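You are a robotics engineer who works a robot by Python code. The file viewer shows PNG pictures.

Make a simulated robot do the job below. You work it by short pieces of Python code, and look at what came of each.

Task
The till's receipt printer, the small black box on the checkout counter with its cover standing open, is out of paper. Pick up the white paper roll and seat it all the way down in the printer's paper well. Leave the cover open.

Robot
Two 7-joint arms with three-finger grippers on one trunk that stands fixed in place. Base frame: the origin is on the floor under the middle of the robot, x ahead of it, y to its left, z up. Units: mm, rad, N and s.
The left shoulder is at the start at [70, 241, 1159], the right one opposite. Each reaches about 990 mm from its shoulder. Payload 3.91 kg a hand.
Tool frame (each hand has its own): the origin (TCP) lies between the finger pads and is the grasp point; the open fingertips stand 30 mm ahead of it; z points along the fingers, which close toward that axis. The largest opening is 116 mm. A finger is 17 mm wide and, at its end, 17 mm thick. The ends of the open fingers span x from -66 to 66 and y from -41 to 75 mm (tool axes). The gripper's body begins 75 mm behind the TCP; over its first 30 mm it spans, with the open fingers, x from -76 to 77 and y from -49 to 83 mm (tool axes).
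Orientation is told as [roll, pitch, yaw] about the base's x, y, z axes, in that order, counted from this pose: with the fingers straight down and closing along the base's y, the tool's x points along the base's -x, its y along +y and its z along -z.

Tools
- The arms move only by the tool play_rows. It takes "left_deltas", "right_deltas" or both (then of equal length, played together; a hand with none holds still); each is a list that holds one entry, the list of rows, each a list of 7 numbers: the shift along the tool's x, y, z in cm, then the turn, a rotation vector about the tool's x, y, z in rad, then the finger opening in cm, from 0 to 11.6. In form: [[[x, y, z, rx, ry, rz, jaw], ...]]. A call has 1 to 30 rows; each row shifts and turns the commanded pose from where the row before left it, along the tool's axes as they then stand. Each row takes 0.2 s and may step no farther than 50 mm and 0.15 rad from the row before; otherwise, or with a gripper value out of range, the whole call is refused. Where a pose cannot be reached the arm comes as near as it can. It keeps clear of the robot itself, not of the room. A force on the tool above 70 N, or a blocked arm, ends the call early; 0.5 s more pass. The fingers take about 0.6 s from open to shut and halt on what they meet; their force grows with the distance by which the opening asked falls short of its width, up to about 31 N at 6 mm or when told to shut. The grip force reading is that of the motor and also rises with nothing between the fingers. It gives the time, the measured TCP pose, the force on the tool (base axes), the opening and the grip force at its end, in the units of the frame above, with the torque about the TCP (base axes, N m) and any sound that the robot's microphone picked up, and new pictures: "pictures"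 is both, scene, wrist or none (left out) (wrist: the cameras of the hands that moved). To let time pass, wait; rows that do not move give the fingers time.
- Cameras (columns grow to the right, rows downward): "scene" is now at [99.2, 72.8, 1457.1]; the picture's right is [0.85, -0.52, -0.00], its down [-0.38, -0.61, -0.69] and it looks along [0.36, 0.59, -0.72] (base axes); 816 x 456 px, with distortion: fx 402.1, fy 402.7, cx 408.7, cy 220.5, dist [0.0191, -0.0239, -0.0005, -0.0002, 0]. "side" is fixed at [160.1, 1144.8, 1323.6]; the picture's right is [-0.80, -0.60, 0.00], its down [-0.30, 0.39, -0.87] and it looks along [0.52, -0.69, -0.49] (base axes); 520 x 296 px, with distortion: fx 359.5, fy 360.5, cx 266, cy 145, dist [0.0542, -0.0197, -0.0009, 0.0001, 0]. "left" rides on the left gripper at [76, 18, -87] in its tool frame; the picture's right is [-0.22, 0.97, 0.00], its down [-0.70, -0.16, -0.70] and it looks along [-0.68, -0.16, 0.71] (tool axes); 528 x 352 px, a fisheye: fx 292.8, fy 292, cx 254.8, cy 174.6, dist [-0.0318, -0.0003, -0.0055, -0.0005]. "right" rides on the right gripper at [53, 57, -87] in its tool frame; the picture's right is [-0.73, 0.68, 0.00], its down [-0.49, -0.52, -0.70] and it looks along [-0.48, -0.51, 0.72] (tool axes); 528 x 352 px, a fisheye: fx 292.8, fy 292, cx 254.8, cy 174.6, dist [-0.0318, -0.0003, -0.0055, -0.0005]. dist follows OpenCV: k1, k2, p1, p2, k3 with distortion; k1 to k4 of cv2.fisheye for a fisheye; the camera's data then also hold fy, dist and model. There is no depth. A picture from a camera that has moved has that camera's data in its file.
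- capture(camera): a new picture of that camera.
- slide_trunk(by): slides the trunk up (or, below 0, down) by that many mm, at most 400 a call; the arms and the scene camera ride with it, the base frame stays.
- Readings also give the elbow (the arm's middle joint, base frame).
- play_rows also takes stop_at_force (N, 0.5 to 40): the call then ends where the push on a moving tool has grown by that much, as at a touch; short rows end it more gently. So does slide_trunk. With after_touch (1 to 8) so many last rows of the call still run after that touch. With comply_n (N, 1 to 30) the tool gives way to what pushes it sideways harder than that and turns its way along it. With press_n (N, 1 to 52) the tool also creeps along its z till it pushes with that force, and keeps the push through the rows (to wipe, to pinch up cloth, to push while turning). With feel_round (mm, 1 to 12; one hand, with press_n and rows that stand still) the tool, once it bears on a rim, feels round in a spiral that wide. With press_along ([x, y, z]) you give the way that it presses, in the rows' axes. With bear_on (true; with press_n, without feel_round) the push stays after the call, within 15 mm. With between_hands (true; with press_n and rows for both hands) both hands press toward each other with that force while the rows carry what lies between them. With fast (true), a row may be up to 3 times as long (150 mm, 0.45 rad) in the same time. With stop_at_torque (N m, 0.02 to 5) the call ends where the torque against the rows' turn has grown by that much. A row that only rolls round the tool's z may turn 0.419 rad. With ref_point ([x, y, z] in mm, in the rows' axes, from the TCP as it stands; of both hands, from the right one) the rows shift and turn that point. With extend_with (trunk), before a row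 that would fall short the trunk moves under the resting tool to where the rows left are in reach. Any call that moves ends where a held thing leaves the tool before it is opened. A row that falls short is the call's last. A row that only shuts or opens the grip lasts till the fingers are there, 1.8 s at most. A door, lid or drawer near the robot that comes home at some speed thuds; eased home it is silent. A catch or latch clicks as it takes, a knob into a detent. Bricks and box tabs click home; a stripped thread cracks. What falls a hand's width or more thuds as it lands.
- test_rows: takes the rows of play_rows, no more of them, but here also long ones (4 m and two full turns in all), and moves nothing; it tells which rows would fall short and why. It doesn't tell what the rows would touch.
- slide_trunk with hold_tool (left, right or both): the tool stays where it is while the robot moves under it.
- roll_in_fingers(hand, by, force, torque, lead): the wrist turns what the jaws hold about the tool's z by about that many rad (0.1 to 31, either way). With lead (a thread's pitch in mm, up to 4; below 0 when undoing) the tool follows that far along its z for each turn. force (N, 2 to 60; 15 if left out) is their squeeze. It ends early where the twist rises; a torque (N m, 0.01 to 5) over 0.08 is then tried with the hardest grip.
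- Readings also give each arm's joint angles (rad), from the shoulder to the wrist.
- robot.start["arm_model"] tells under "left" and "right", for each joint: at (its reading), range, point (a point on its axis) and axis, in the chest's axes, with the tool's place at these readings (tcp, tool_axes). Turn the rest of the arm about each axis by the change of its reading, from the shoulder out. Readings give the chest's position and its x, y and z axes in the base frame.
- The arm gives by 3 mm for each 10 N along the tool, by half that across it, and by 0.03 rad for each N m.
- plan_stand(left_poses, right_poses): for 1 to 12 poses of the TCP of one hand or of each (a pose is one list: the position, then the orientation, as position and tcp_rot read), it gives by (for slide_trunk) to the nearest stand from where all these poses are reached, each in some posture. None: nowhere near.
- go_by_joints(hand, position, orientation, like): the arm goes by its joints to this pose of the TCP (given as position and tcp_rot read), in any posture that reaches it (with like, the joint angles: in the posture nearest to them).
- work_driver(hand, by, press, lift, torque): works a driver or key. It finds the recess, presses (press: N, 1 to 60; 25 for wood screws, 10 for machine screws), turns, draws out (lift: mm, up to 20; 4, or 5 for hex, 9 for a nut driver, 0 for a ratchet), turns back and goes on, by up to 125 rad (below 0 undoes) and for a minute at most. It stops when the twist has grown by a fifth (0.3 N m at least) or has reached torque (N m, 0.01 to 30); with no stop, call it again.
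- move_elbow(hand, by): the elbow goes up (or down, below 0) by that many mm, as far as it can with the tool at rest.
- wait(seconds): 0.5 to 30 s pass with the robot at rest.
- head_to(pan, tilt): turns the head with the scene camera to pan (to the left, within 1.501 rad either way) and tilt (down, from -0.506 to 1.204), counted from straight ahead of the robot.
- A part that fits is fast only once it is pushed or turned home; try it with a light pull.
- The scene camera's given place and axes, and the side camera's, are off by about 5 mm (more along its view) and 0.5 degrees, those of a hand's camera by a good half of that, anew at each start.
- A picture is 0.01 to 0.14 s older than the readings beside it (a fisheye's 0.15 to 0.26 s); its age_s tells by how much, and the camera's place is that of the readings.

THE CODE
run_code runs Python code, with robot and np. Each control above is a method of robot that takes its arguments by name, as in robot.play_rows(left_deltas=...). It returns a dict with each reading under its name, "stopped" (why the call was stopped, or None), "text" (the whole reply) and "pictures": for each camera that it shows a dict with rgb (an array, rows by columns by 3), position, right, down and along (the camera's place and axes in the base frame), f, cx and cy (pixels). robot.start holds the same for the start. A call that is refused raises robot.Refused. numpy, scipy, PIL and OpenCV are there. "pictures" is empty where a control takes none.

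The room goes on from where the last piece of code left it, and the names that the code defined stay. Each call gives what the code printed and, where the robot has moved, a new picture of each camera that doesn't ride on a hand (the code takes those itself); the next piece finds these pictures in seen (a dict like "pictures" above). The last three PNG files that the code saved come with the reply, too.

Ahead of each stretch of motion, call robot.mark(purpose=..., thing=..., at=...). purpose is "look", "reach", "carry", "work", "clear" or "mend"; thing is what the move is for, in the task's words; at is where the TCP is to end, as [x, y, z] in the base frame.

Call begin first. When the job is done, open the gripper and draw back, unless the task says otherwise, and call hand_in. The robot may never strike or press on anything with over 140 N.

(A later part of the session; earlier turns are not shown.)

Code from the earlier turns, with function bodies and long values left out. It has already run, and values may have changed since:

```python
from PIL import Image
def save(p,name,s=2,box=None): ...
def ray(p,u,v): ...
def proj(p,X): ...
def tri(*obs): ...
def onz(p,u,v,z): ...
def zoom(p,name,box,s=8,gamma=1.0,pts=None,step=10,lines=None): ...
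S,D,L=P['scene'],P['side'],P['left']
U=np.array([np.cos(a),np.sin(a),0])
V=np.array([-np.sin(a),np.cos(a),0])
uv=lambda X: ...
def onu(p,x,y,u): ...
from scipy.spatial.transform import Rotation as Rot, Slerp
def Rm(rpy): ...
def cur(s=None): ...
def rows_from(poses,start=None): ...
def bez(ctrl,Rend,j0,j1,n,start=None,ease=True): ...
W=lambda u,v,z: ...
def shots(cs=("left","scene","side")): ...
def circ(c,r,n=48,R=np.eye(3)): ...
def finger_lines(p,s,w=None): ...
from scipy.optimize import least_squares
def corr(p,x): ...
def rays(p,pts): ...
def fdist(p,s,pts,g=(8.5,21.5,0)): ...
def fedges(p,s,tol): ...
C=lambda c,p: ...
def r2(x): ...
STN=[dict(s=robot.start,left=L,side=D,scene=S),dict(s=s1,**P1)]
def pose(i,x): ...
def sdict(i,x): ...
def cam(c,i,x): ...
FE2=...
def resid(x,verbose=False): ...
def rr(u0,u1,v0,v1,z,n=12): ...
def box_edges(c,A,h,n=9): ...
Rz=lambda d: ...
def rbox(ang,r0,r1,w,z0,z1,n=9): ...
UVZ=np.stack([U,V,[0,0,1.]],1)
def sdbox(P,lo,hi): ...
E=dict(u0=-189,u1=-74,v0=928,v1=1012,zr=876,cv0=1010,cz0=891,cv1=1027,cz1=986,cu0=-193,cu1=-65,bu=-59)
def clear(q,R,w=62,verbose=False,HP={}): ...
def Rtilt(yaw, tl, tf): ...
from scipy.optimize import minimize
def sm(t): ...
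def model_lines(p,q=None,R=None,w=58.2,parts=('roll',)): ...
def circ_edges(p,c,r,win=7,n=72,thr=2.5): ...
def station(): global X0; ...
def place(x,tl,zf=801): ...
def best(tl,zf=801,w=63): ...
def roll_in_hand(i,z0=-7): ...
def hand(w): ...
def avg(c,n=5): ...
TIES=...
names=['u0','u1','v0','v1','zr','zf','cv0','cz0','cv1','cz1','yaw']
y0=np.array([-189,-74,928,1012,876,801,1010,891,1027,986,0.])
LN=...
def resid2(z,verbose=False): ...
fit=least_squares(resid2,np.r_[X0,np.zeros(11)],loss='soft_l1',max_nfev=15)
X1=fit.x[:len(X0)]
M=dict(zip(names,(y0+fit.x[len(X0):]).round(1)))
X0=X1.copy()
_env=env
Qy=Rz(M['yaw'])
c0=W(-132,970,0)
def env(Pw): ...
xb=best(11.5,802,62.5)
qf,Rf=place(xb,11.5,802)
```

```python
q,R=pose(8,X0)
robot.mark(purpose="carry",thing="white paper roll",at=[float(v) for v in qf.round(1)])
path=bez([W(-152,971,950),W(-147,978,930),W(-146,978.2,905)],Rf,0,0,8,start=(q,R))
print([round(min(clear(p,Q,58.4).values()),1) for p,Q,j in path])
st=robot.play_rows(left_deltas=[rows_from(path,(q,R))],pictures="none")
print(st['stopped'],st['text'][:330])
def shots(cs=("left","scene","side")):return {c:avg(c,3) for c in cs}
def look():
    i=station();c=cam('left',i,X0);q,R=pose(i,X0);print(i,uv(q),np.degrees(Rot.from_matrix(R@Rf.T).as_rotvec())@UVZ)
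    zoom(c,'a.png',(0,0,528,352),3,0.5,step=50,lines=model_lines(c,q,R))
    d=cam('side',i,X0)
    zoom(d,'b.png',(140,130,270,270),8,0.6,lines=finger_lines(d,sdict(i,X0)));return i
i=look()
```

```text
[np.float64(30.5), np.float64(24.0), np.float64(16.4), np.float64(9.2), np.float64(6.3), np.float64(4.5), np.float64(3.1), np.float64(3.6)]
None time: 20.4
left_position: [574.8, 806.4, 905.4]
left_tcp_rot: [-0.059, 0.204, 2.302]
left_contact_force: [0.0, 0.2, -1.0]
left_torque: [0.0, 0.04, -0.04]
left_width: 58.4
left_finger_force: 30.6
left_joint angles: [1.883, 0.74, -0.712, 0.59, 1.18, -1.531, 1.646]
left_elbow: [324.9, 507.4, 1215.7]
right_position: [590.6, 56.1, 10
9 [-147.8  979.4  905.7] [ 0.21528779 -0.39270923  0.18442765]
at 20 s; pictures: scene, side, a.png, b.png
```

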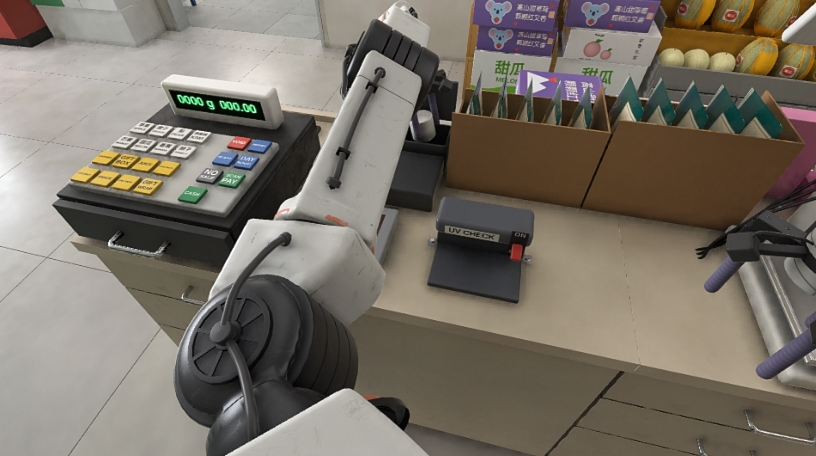

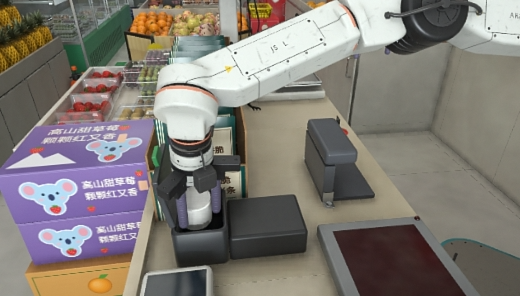

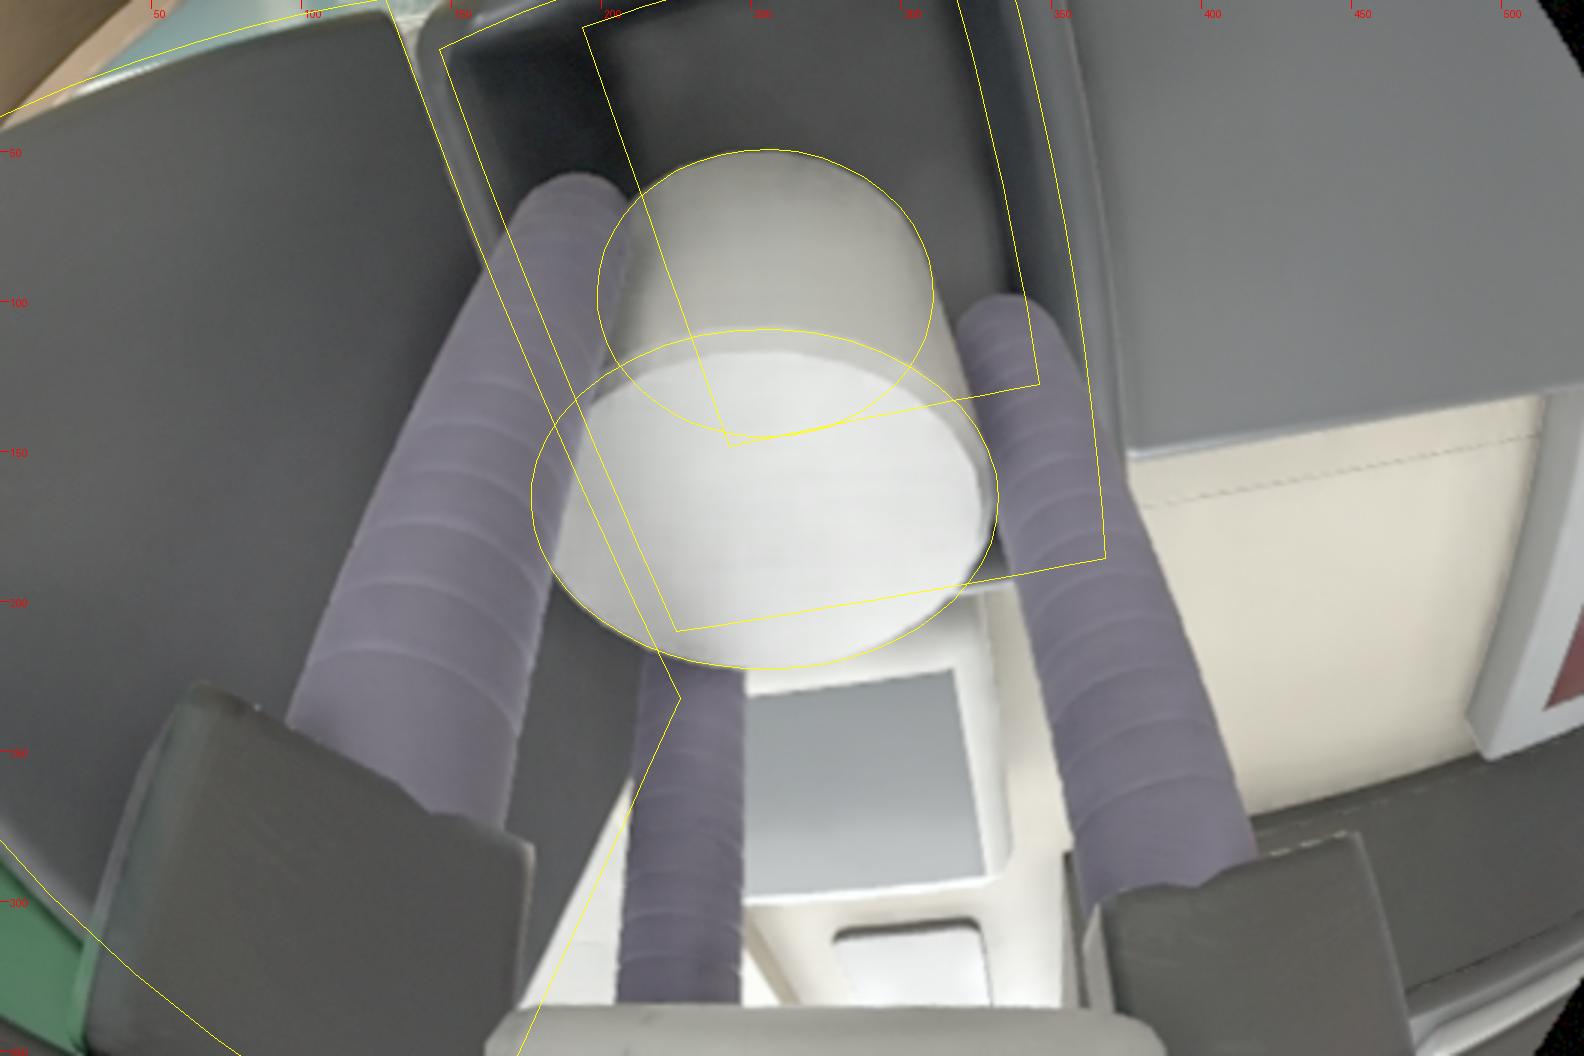

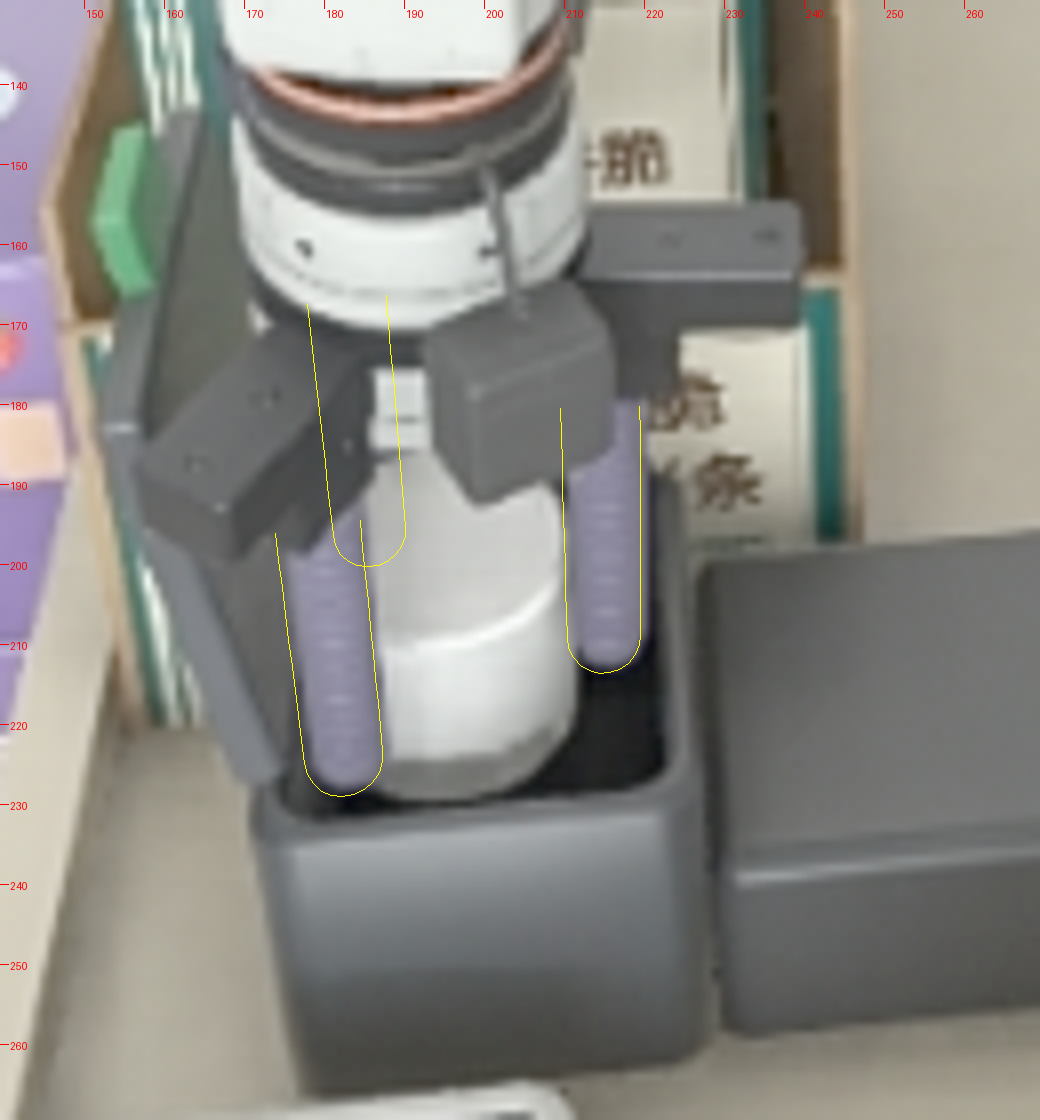

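```python
q,R=pose(9,X0)
path=[(q+W(1.6*min(1,h/50),0.5*min(1,h/40),-h),R,0) for h in (5,10,15,20,25,30,35,39,42,44,46,48,50,52,54,56,58)]
st=robot.play_rows(left_deltas=[rows_from(path,(q,R))],stop_at_force=3,pictures="none")
print(st['stopped'],st['text'][:330]);print(st['text'][-200:])
print('force uvz',np.array(st['left_contact_force'])@UVZ,'torque',np.array(st['left_torque'])@UVZ)
i=look()
```

```text
stopped in row 14 (left hand): the force on the tool changed by as much as was asked; the commanded pose now lies on the row's line, as far along as the tool got time: 23.6
left_position: [577.0, 806.9, 858.5]
left_tcp_rot: [-0.055, 0.203, 2.3]
left_contact_force: [0.8, -2.5, -0.7]
left_torque: [0.05, 0.02, 0.02]
left_width: 58.4
left_finger_force: 30.3
left_joint angles: [1.756, 0.766, -0.635, 0.522, 1.19, -1.492, 1.635]
left_elbow: [325.6, 512.8, 1180.5]
right_position: [590.7, 56.4, 1
, 1.0]]
head pan, tilt: [1.018, 0.803]
stopped in row 14 (left hand): the force on the tool changed by as much as was asked; the commanded pose now lies on the row's line, as far along as the tool got
force uvz [ 2.31211777 -1.2426228  -0.7       ] torque [0.02207382 0.04911971 0.02      ]
10 [-146.2  980.8  858.4] [-0.00484784 -0.31922038  0.0241342 ]
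at 24 s; pictures: scene, side, a.png, b.png
```

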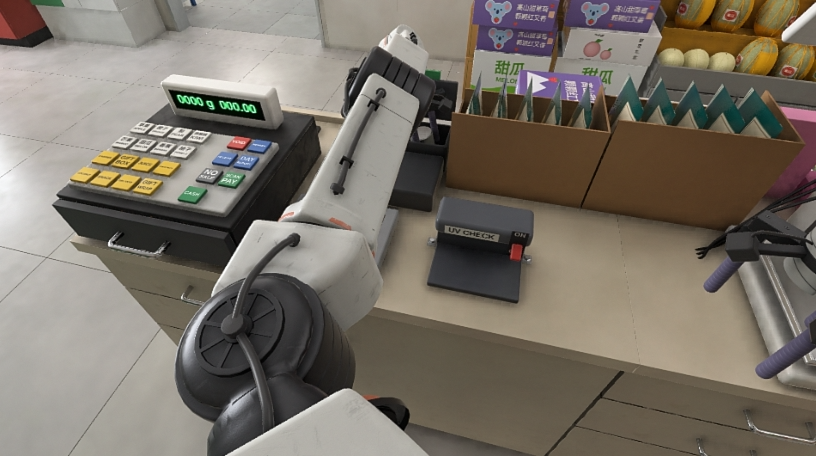

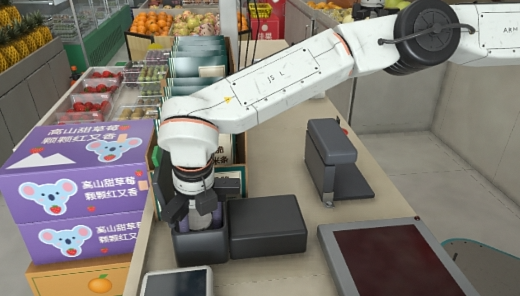

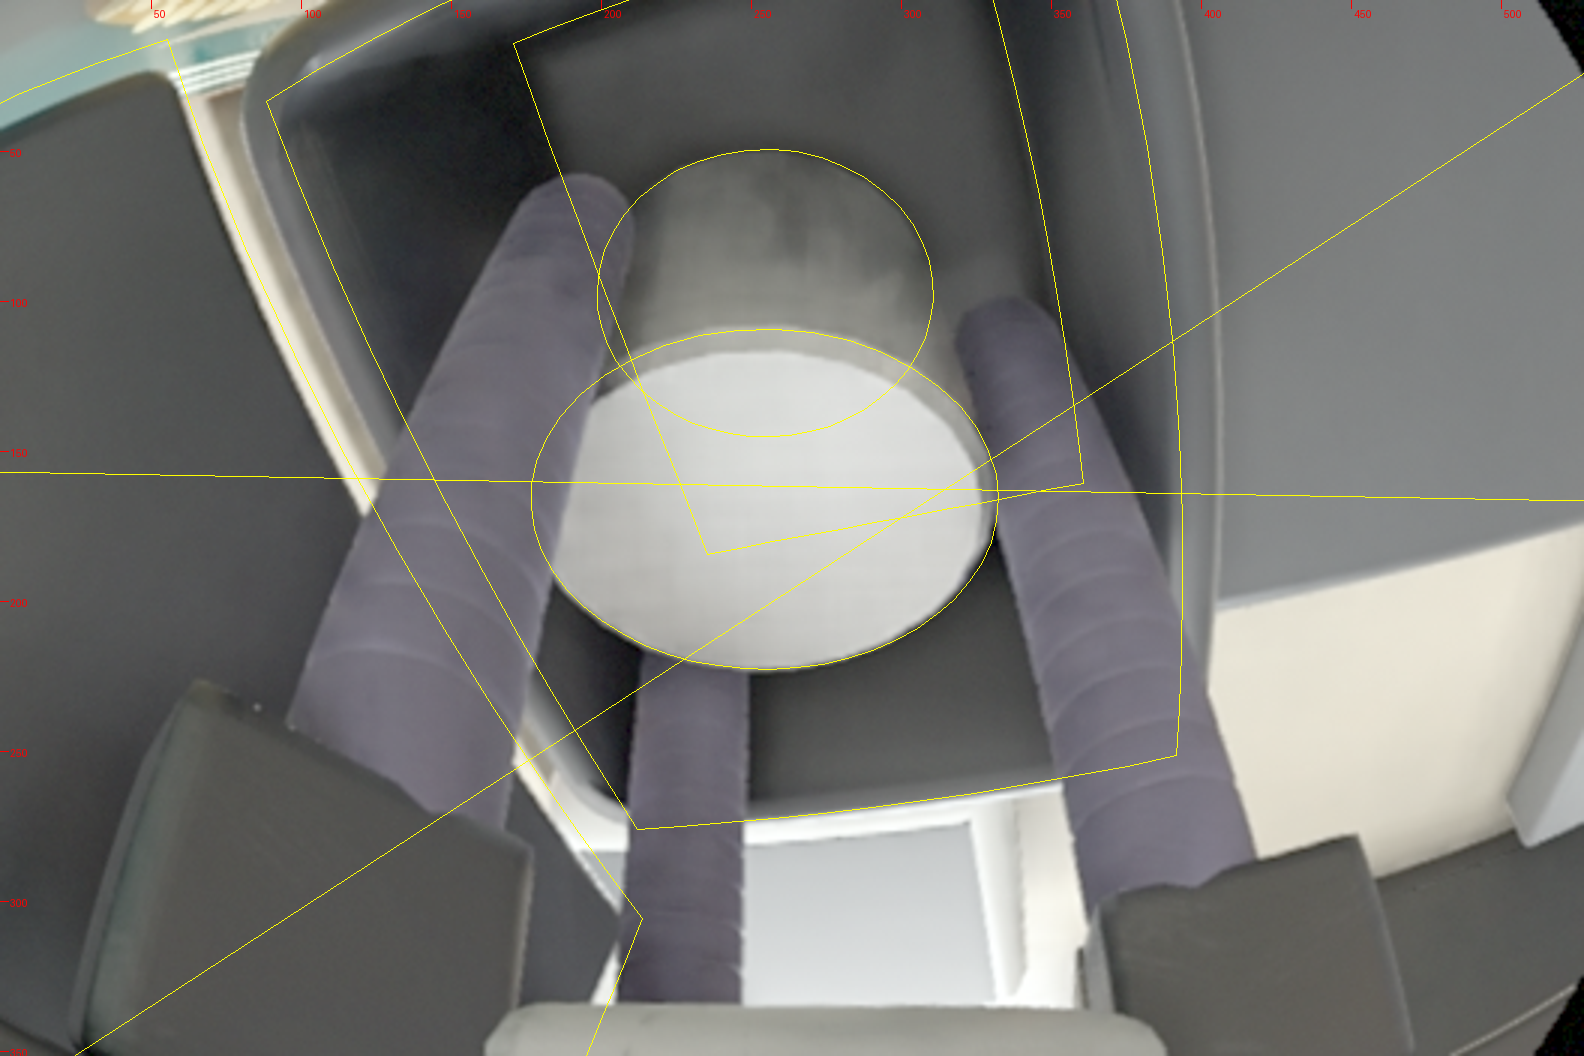

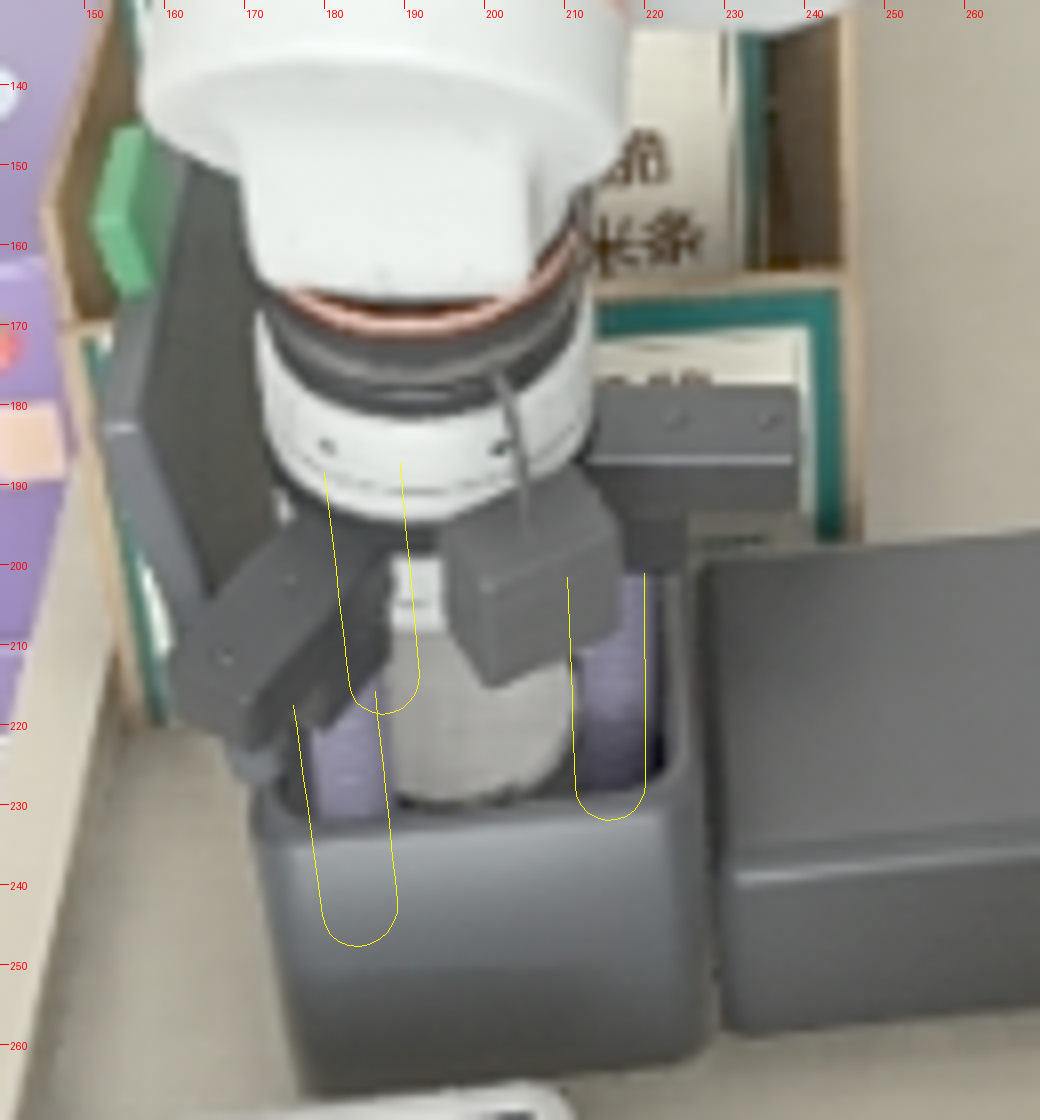

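```python
q,R=pose(10,X0)
path=[(q+W(du,dv,-h),R,0) for du,dv,h in ((1.5,-.3,.5),(2.6,-.5,2),(3.1,-.5,3.5),(3.4,-.5,5),(3.7,-.5,6.5),(4.0,-.5,8),(4.3,-.5,9.5),(4.6,-.5,11),(4.9,-.5,12.5),(5.2,-.5,14))]
st=robot.play_rows(left_deltas=[rows_from(path,(q,R))],stop_at_force=4,pictures="none")
print(st['stopped'],st['text'][:330]);print(st['text'][-200:])
print('force uvz',np.array(st['left_contact_force'])@UVZ,'torque',np.array(st['left_torque'])@UVZ)
i=station();q,R=pose(i,X0);print(i,uv(q));clear(q,R,58.4,True)
zoom(STN[i]['left'],'a.png',(0,0,528,352),2,0.5,step=50)
zoom(STN[i]['side'],'b.png',(140,130,270,270),8,0.6)
```

```text
stopped in row 8 (left hand): the force on the tool changed by as much as was asked; the commanded pose now lies on the row's line, as far along as the tool got time: 25.8
left_position: [578.3, 803.0, 851.5]
left_tcp_rot: [-0.057, 0.203, 2.3]
left_contact_force: [1.3, -0.7, 1.0]
left_torque: [-0.05, -0.03, -0.01]
left_width: 58.4
left_finger_force: 31.0
left_joint angles: [1.745, 0.763, -0.627, 0.529, 1.187, -1.477, 1.628]
left_elbow: [324.9, 511.5, 1176.7]
right_position: [590.6, 56.0
5, 1.0]]
head pan, tilt: [1.018, 0.803]
stopped in row 8 (left hand): the force on the tool changed by as much as was asked; the commanded pose now lies on the row's line, as far along as the tool got
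force uvz [1.4214026  0.39951802 1.        ] torque [-0.01512724 -0.05631311 -0.01      ]
11 [-142.6  980.2  851.9]
[(('block', 'cover'), 0.3), (('cam', 'carton'), 1.2), (('rail', 'cover'), 1.4), (('roll', 'back'), 1.4), (('finger', 'front'), 2.7), (('finger', 'left'), 2.8), (('finger', 'back'), 3.3), (('finger', 'cover'), 4.5), (('body', 'cover'), 9.8)]
at 26 s; pictures: scene, side, a.png, b.png
```

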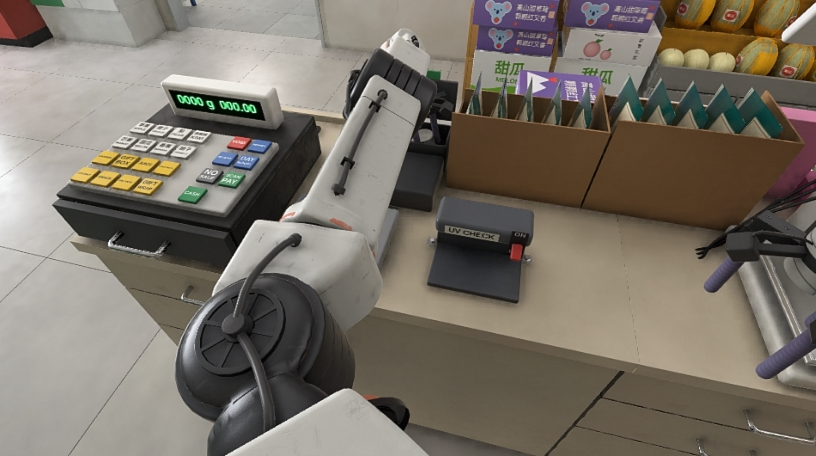

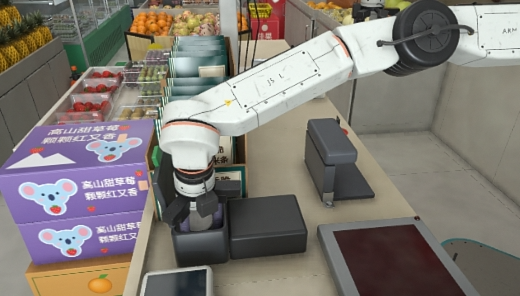

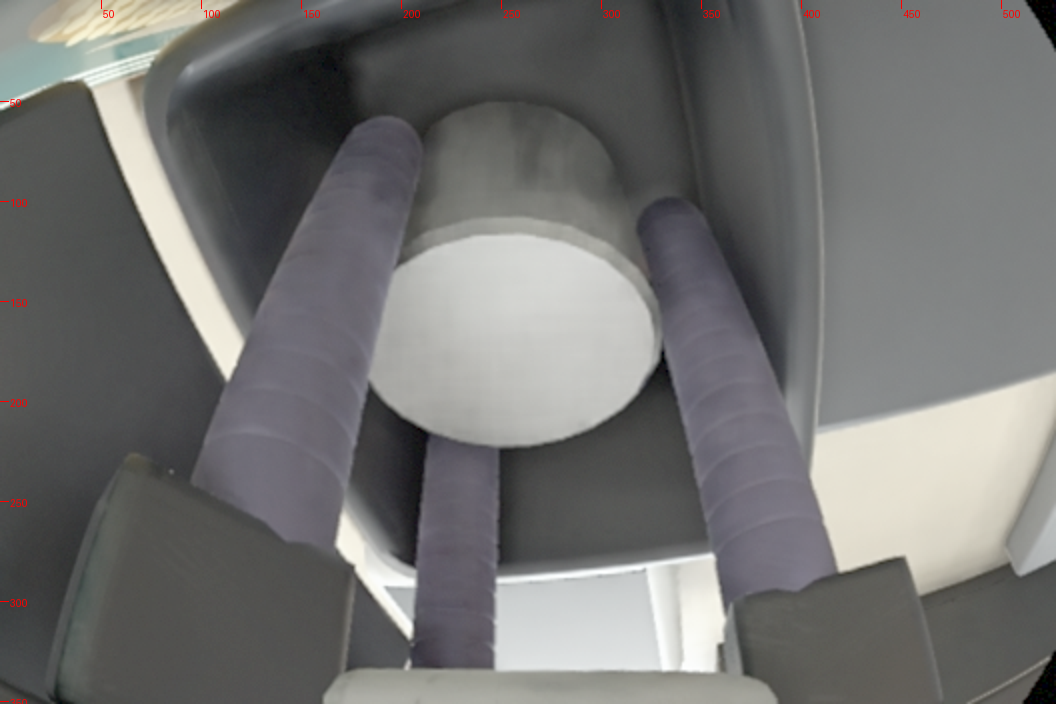

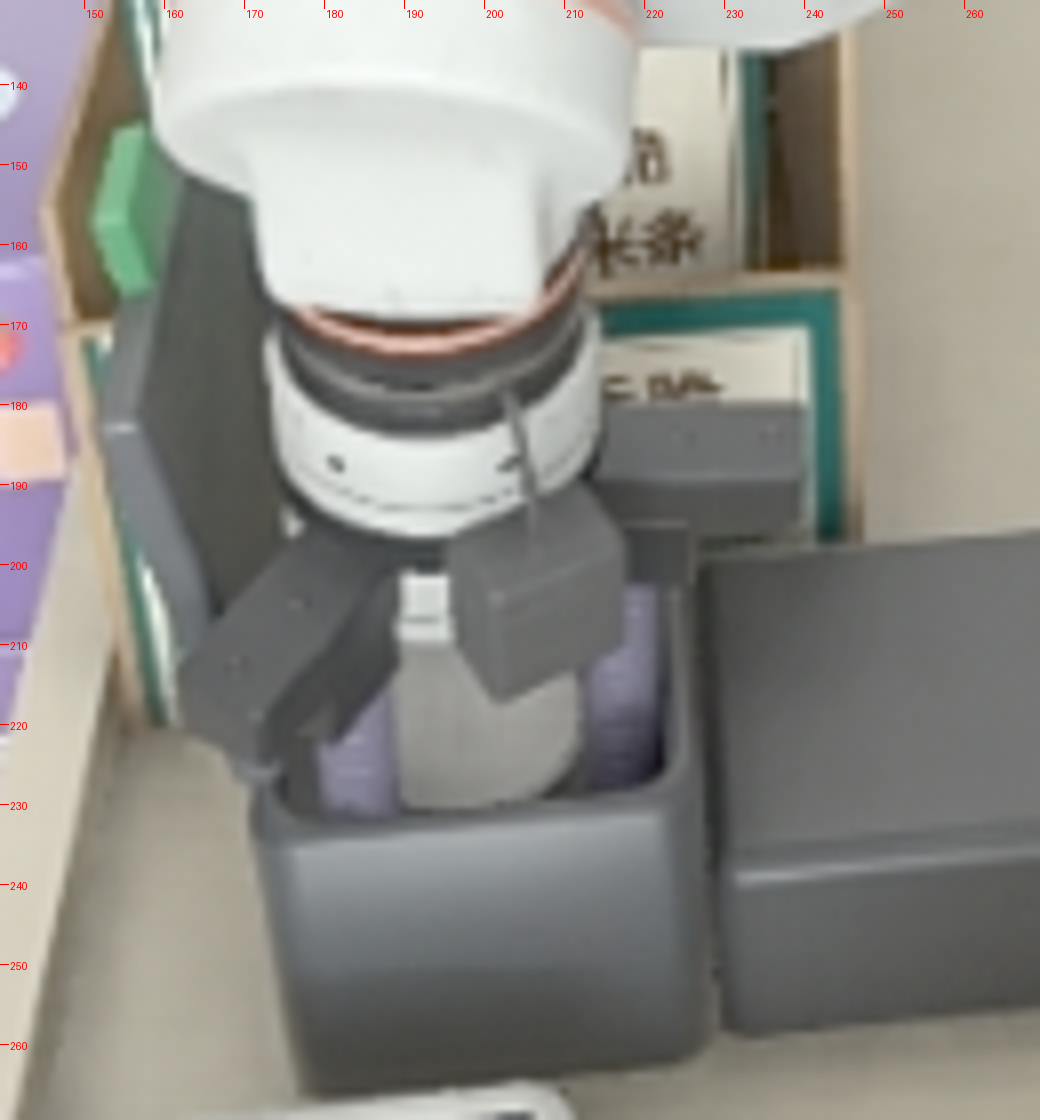

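```python
q,R=pose(11,X0)
qe=W(-178,880,1040)
robot.mark(purpose="clear",thing="white paper roll",at=[float(v) for v in qe.round(1)])
path=[(q,R,63.5)]+[(q+W(-0.11*h,-0.015*h,h),R,63.5) for h in (3,8,15,24,34,45,56,64)]
st=robot.play_rows(left_deltas=[rows_from(path,(q,R))],pictures="none")
print(st['stopped'],st['text'][:330]);print(st['text'][-200:])
i=station();q,R=pose(i,X0);print(i,uv(q))
zoom(STN[i]['left'],'a.png',(0,0,528,352),2,0.6,step=50)
zoom(STN[i]['side'],'b.png',(140,130,270,270),8,0.6)
```

```text
None time: 28.3
left_position: [572.3, 807.2, 917.2]
left_tcp_rot: [-0.055, 0.203, 2.302]
left_contact_force: [-0.3, 0.0, 0.0]
left_torque: [0.02, 0.01, 0.01]
left_width: 63.1
left_finger_force: 0.1
left_joint angles: [1.918, 0.747, -0.691, 0.599, 1.127, -1.538, 1.66]
left_elbow: [320.5, 507.5, 1221.9]
right_position: [590.7, 56.2, 1
2, -1.222]
trunk travel left (down, up): [-697.0, 143.0]
chest position: [4.0, 2.5, 1159.0]
chest axes: [[1.0, 0.0, -0.0043], [0.0, 1.0, -0.0027], [0.0043, 0.0027, 1.0]]
head pan, tilt: [1.018, 0.803]
12 [-149.1  978.7  916.6]
at 28 s; pictures: scene, side, a.png, b.png
```

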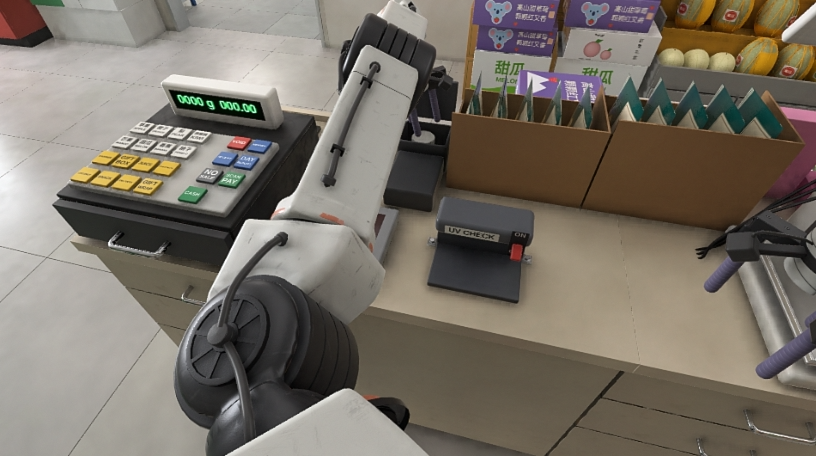

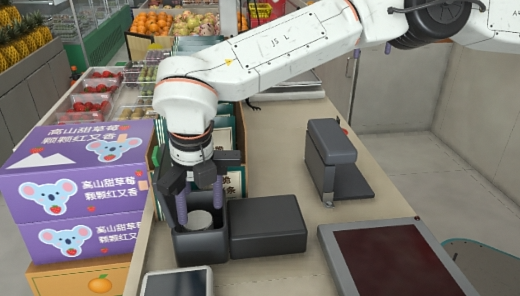

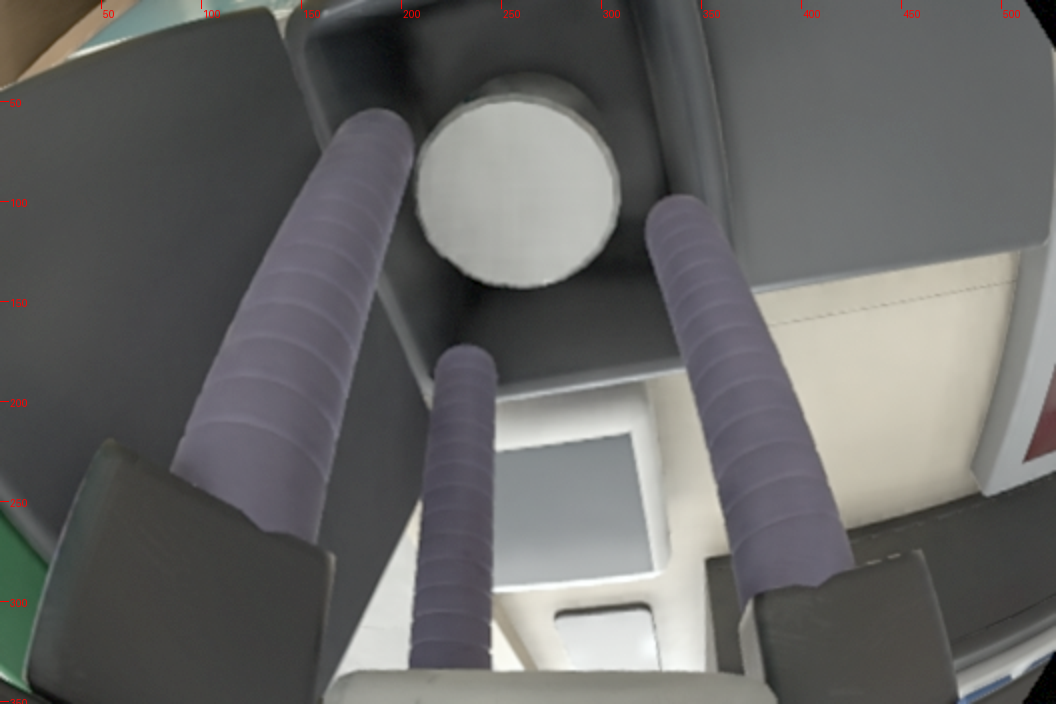

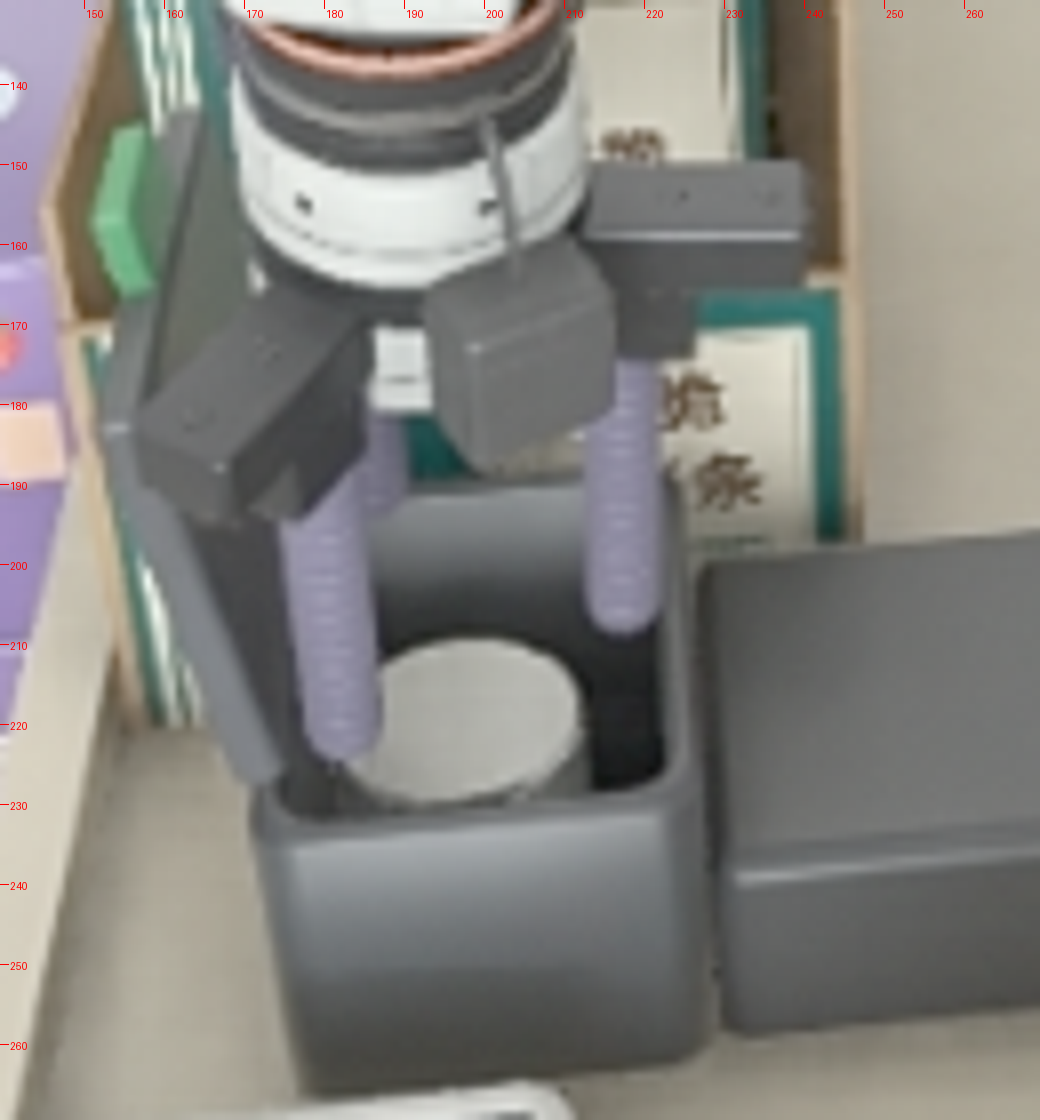

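```python
q,R=pose(12,X0)
X,e=tri((cam('left',12,X0),259,96.5),(cam('side',12,X0),196.8,219.5));print('roll top',uv(X),e)
path=bez([W(-156,966,965),W(-170,930,1010),qe],R,63.5,63.5,9,start=(q,R))
path=[(p,Q,63.5+(116-63.5)*float(np.clip((k-2)/6,0,1))) for k,(p,Q,j) in enumerate(path)]
cl=[round(float(min(v for k,v in clear(p,Q,j).items() if k[0]!='roll')),1) for p,Q,j in path];print(cl);assert min(cl)>3
robot.mark(purpose="clear",thing="white paper roll",at=[float(v) for v in qe.round(1)])
st=robot.play_rows(left_deltas=[rows_from(path,(q,R))],pictures="none")
print(st['stopped'],st['text'][:230])
i=station()
d=cam('side',i,X0)
zoom(d,'t.png',(140,130,270,270),5,0.6,lines=[proj(d,circ(X,29))]);a_=np.array(Image.open('t.png'))
zoom(D,'t.png',(140,130,270,270),5,0.6);b_=np.array(Image.open('t.png'))
Image.fromarray(np.hstack([b_,a_])).save('t.png')
zoom(STN[i]['left'],'a.png',(0,0,528,352),2,0.6,step=50)
```

```text
roll top [-140.8  979.1  857.5] [0.6, 0.6]
[5.8, 13.9, 25.9, 39.0, 50.9, 51.4, 52.7, 54.8, 55.5]
None time: 31.2
left_position: [481.6, 756.4, 1038.3]
left_tcp_rot: [-0.057, 0.198, 2.301]
left_contact_force: [-1.1, -0.2, 0.4]
left_torque: [0.01, -0.01, -0.01]
left_width: 115.9
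left_finger_force: 0.0
left_joint angles: [2.417, 0.47
at 31 s; pictures: scene, side, t.png, a.png
```

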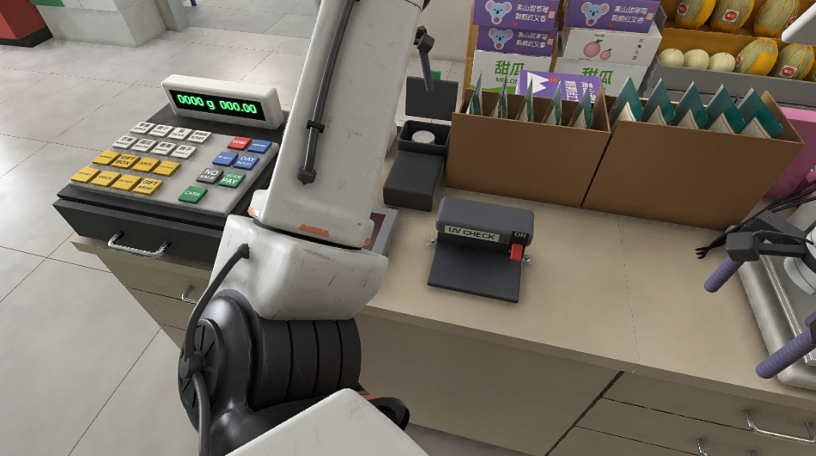

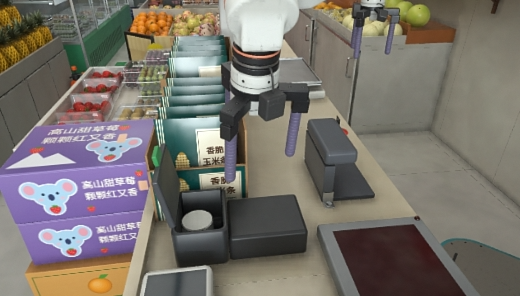

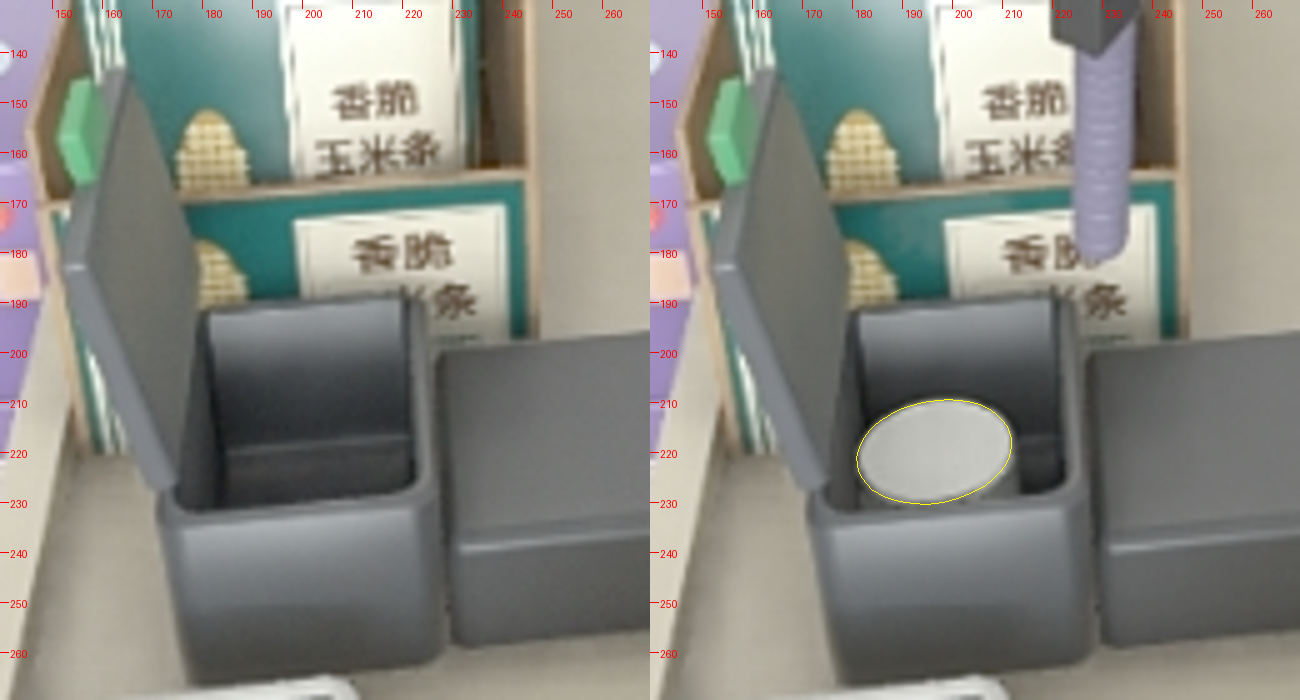

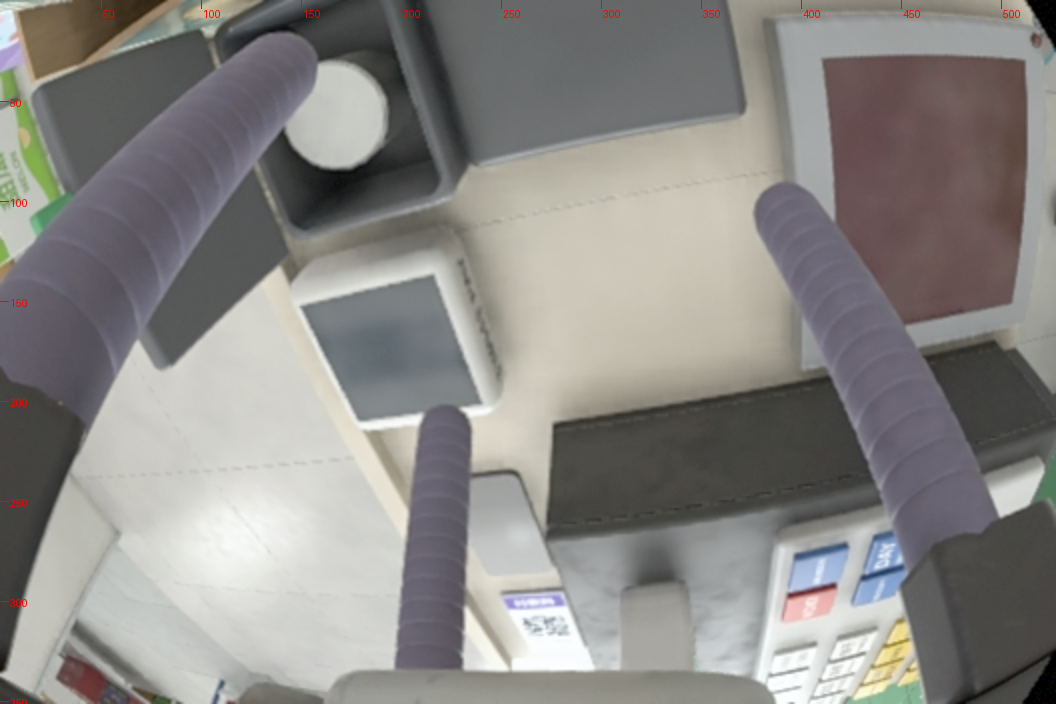

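Request:
hand_in()

```text
Handed in.
```

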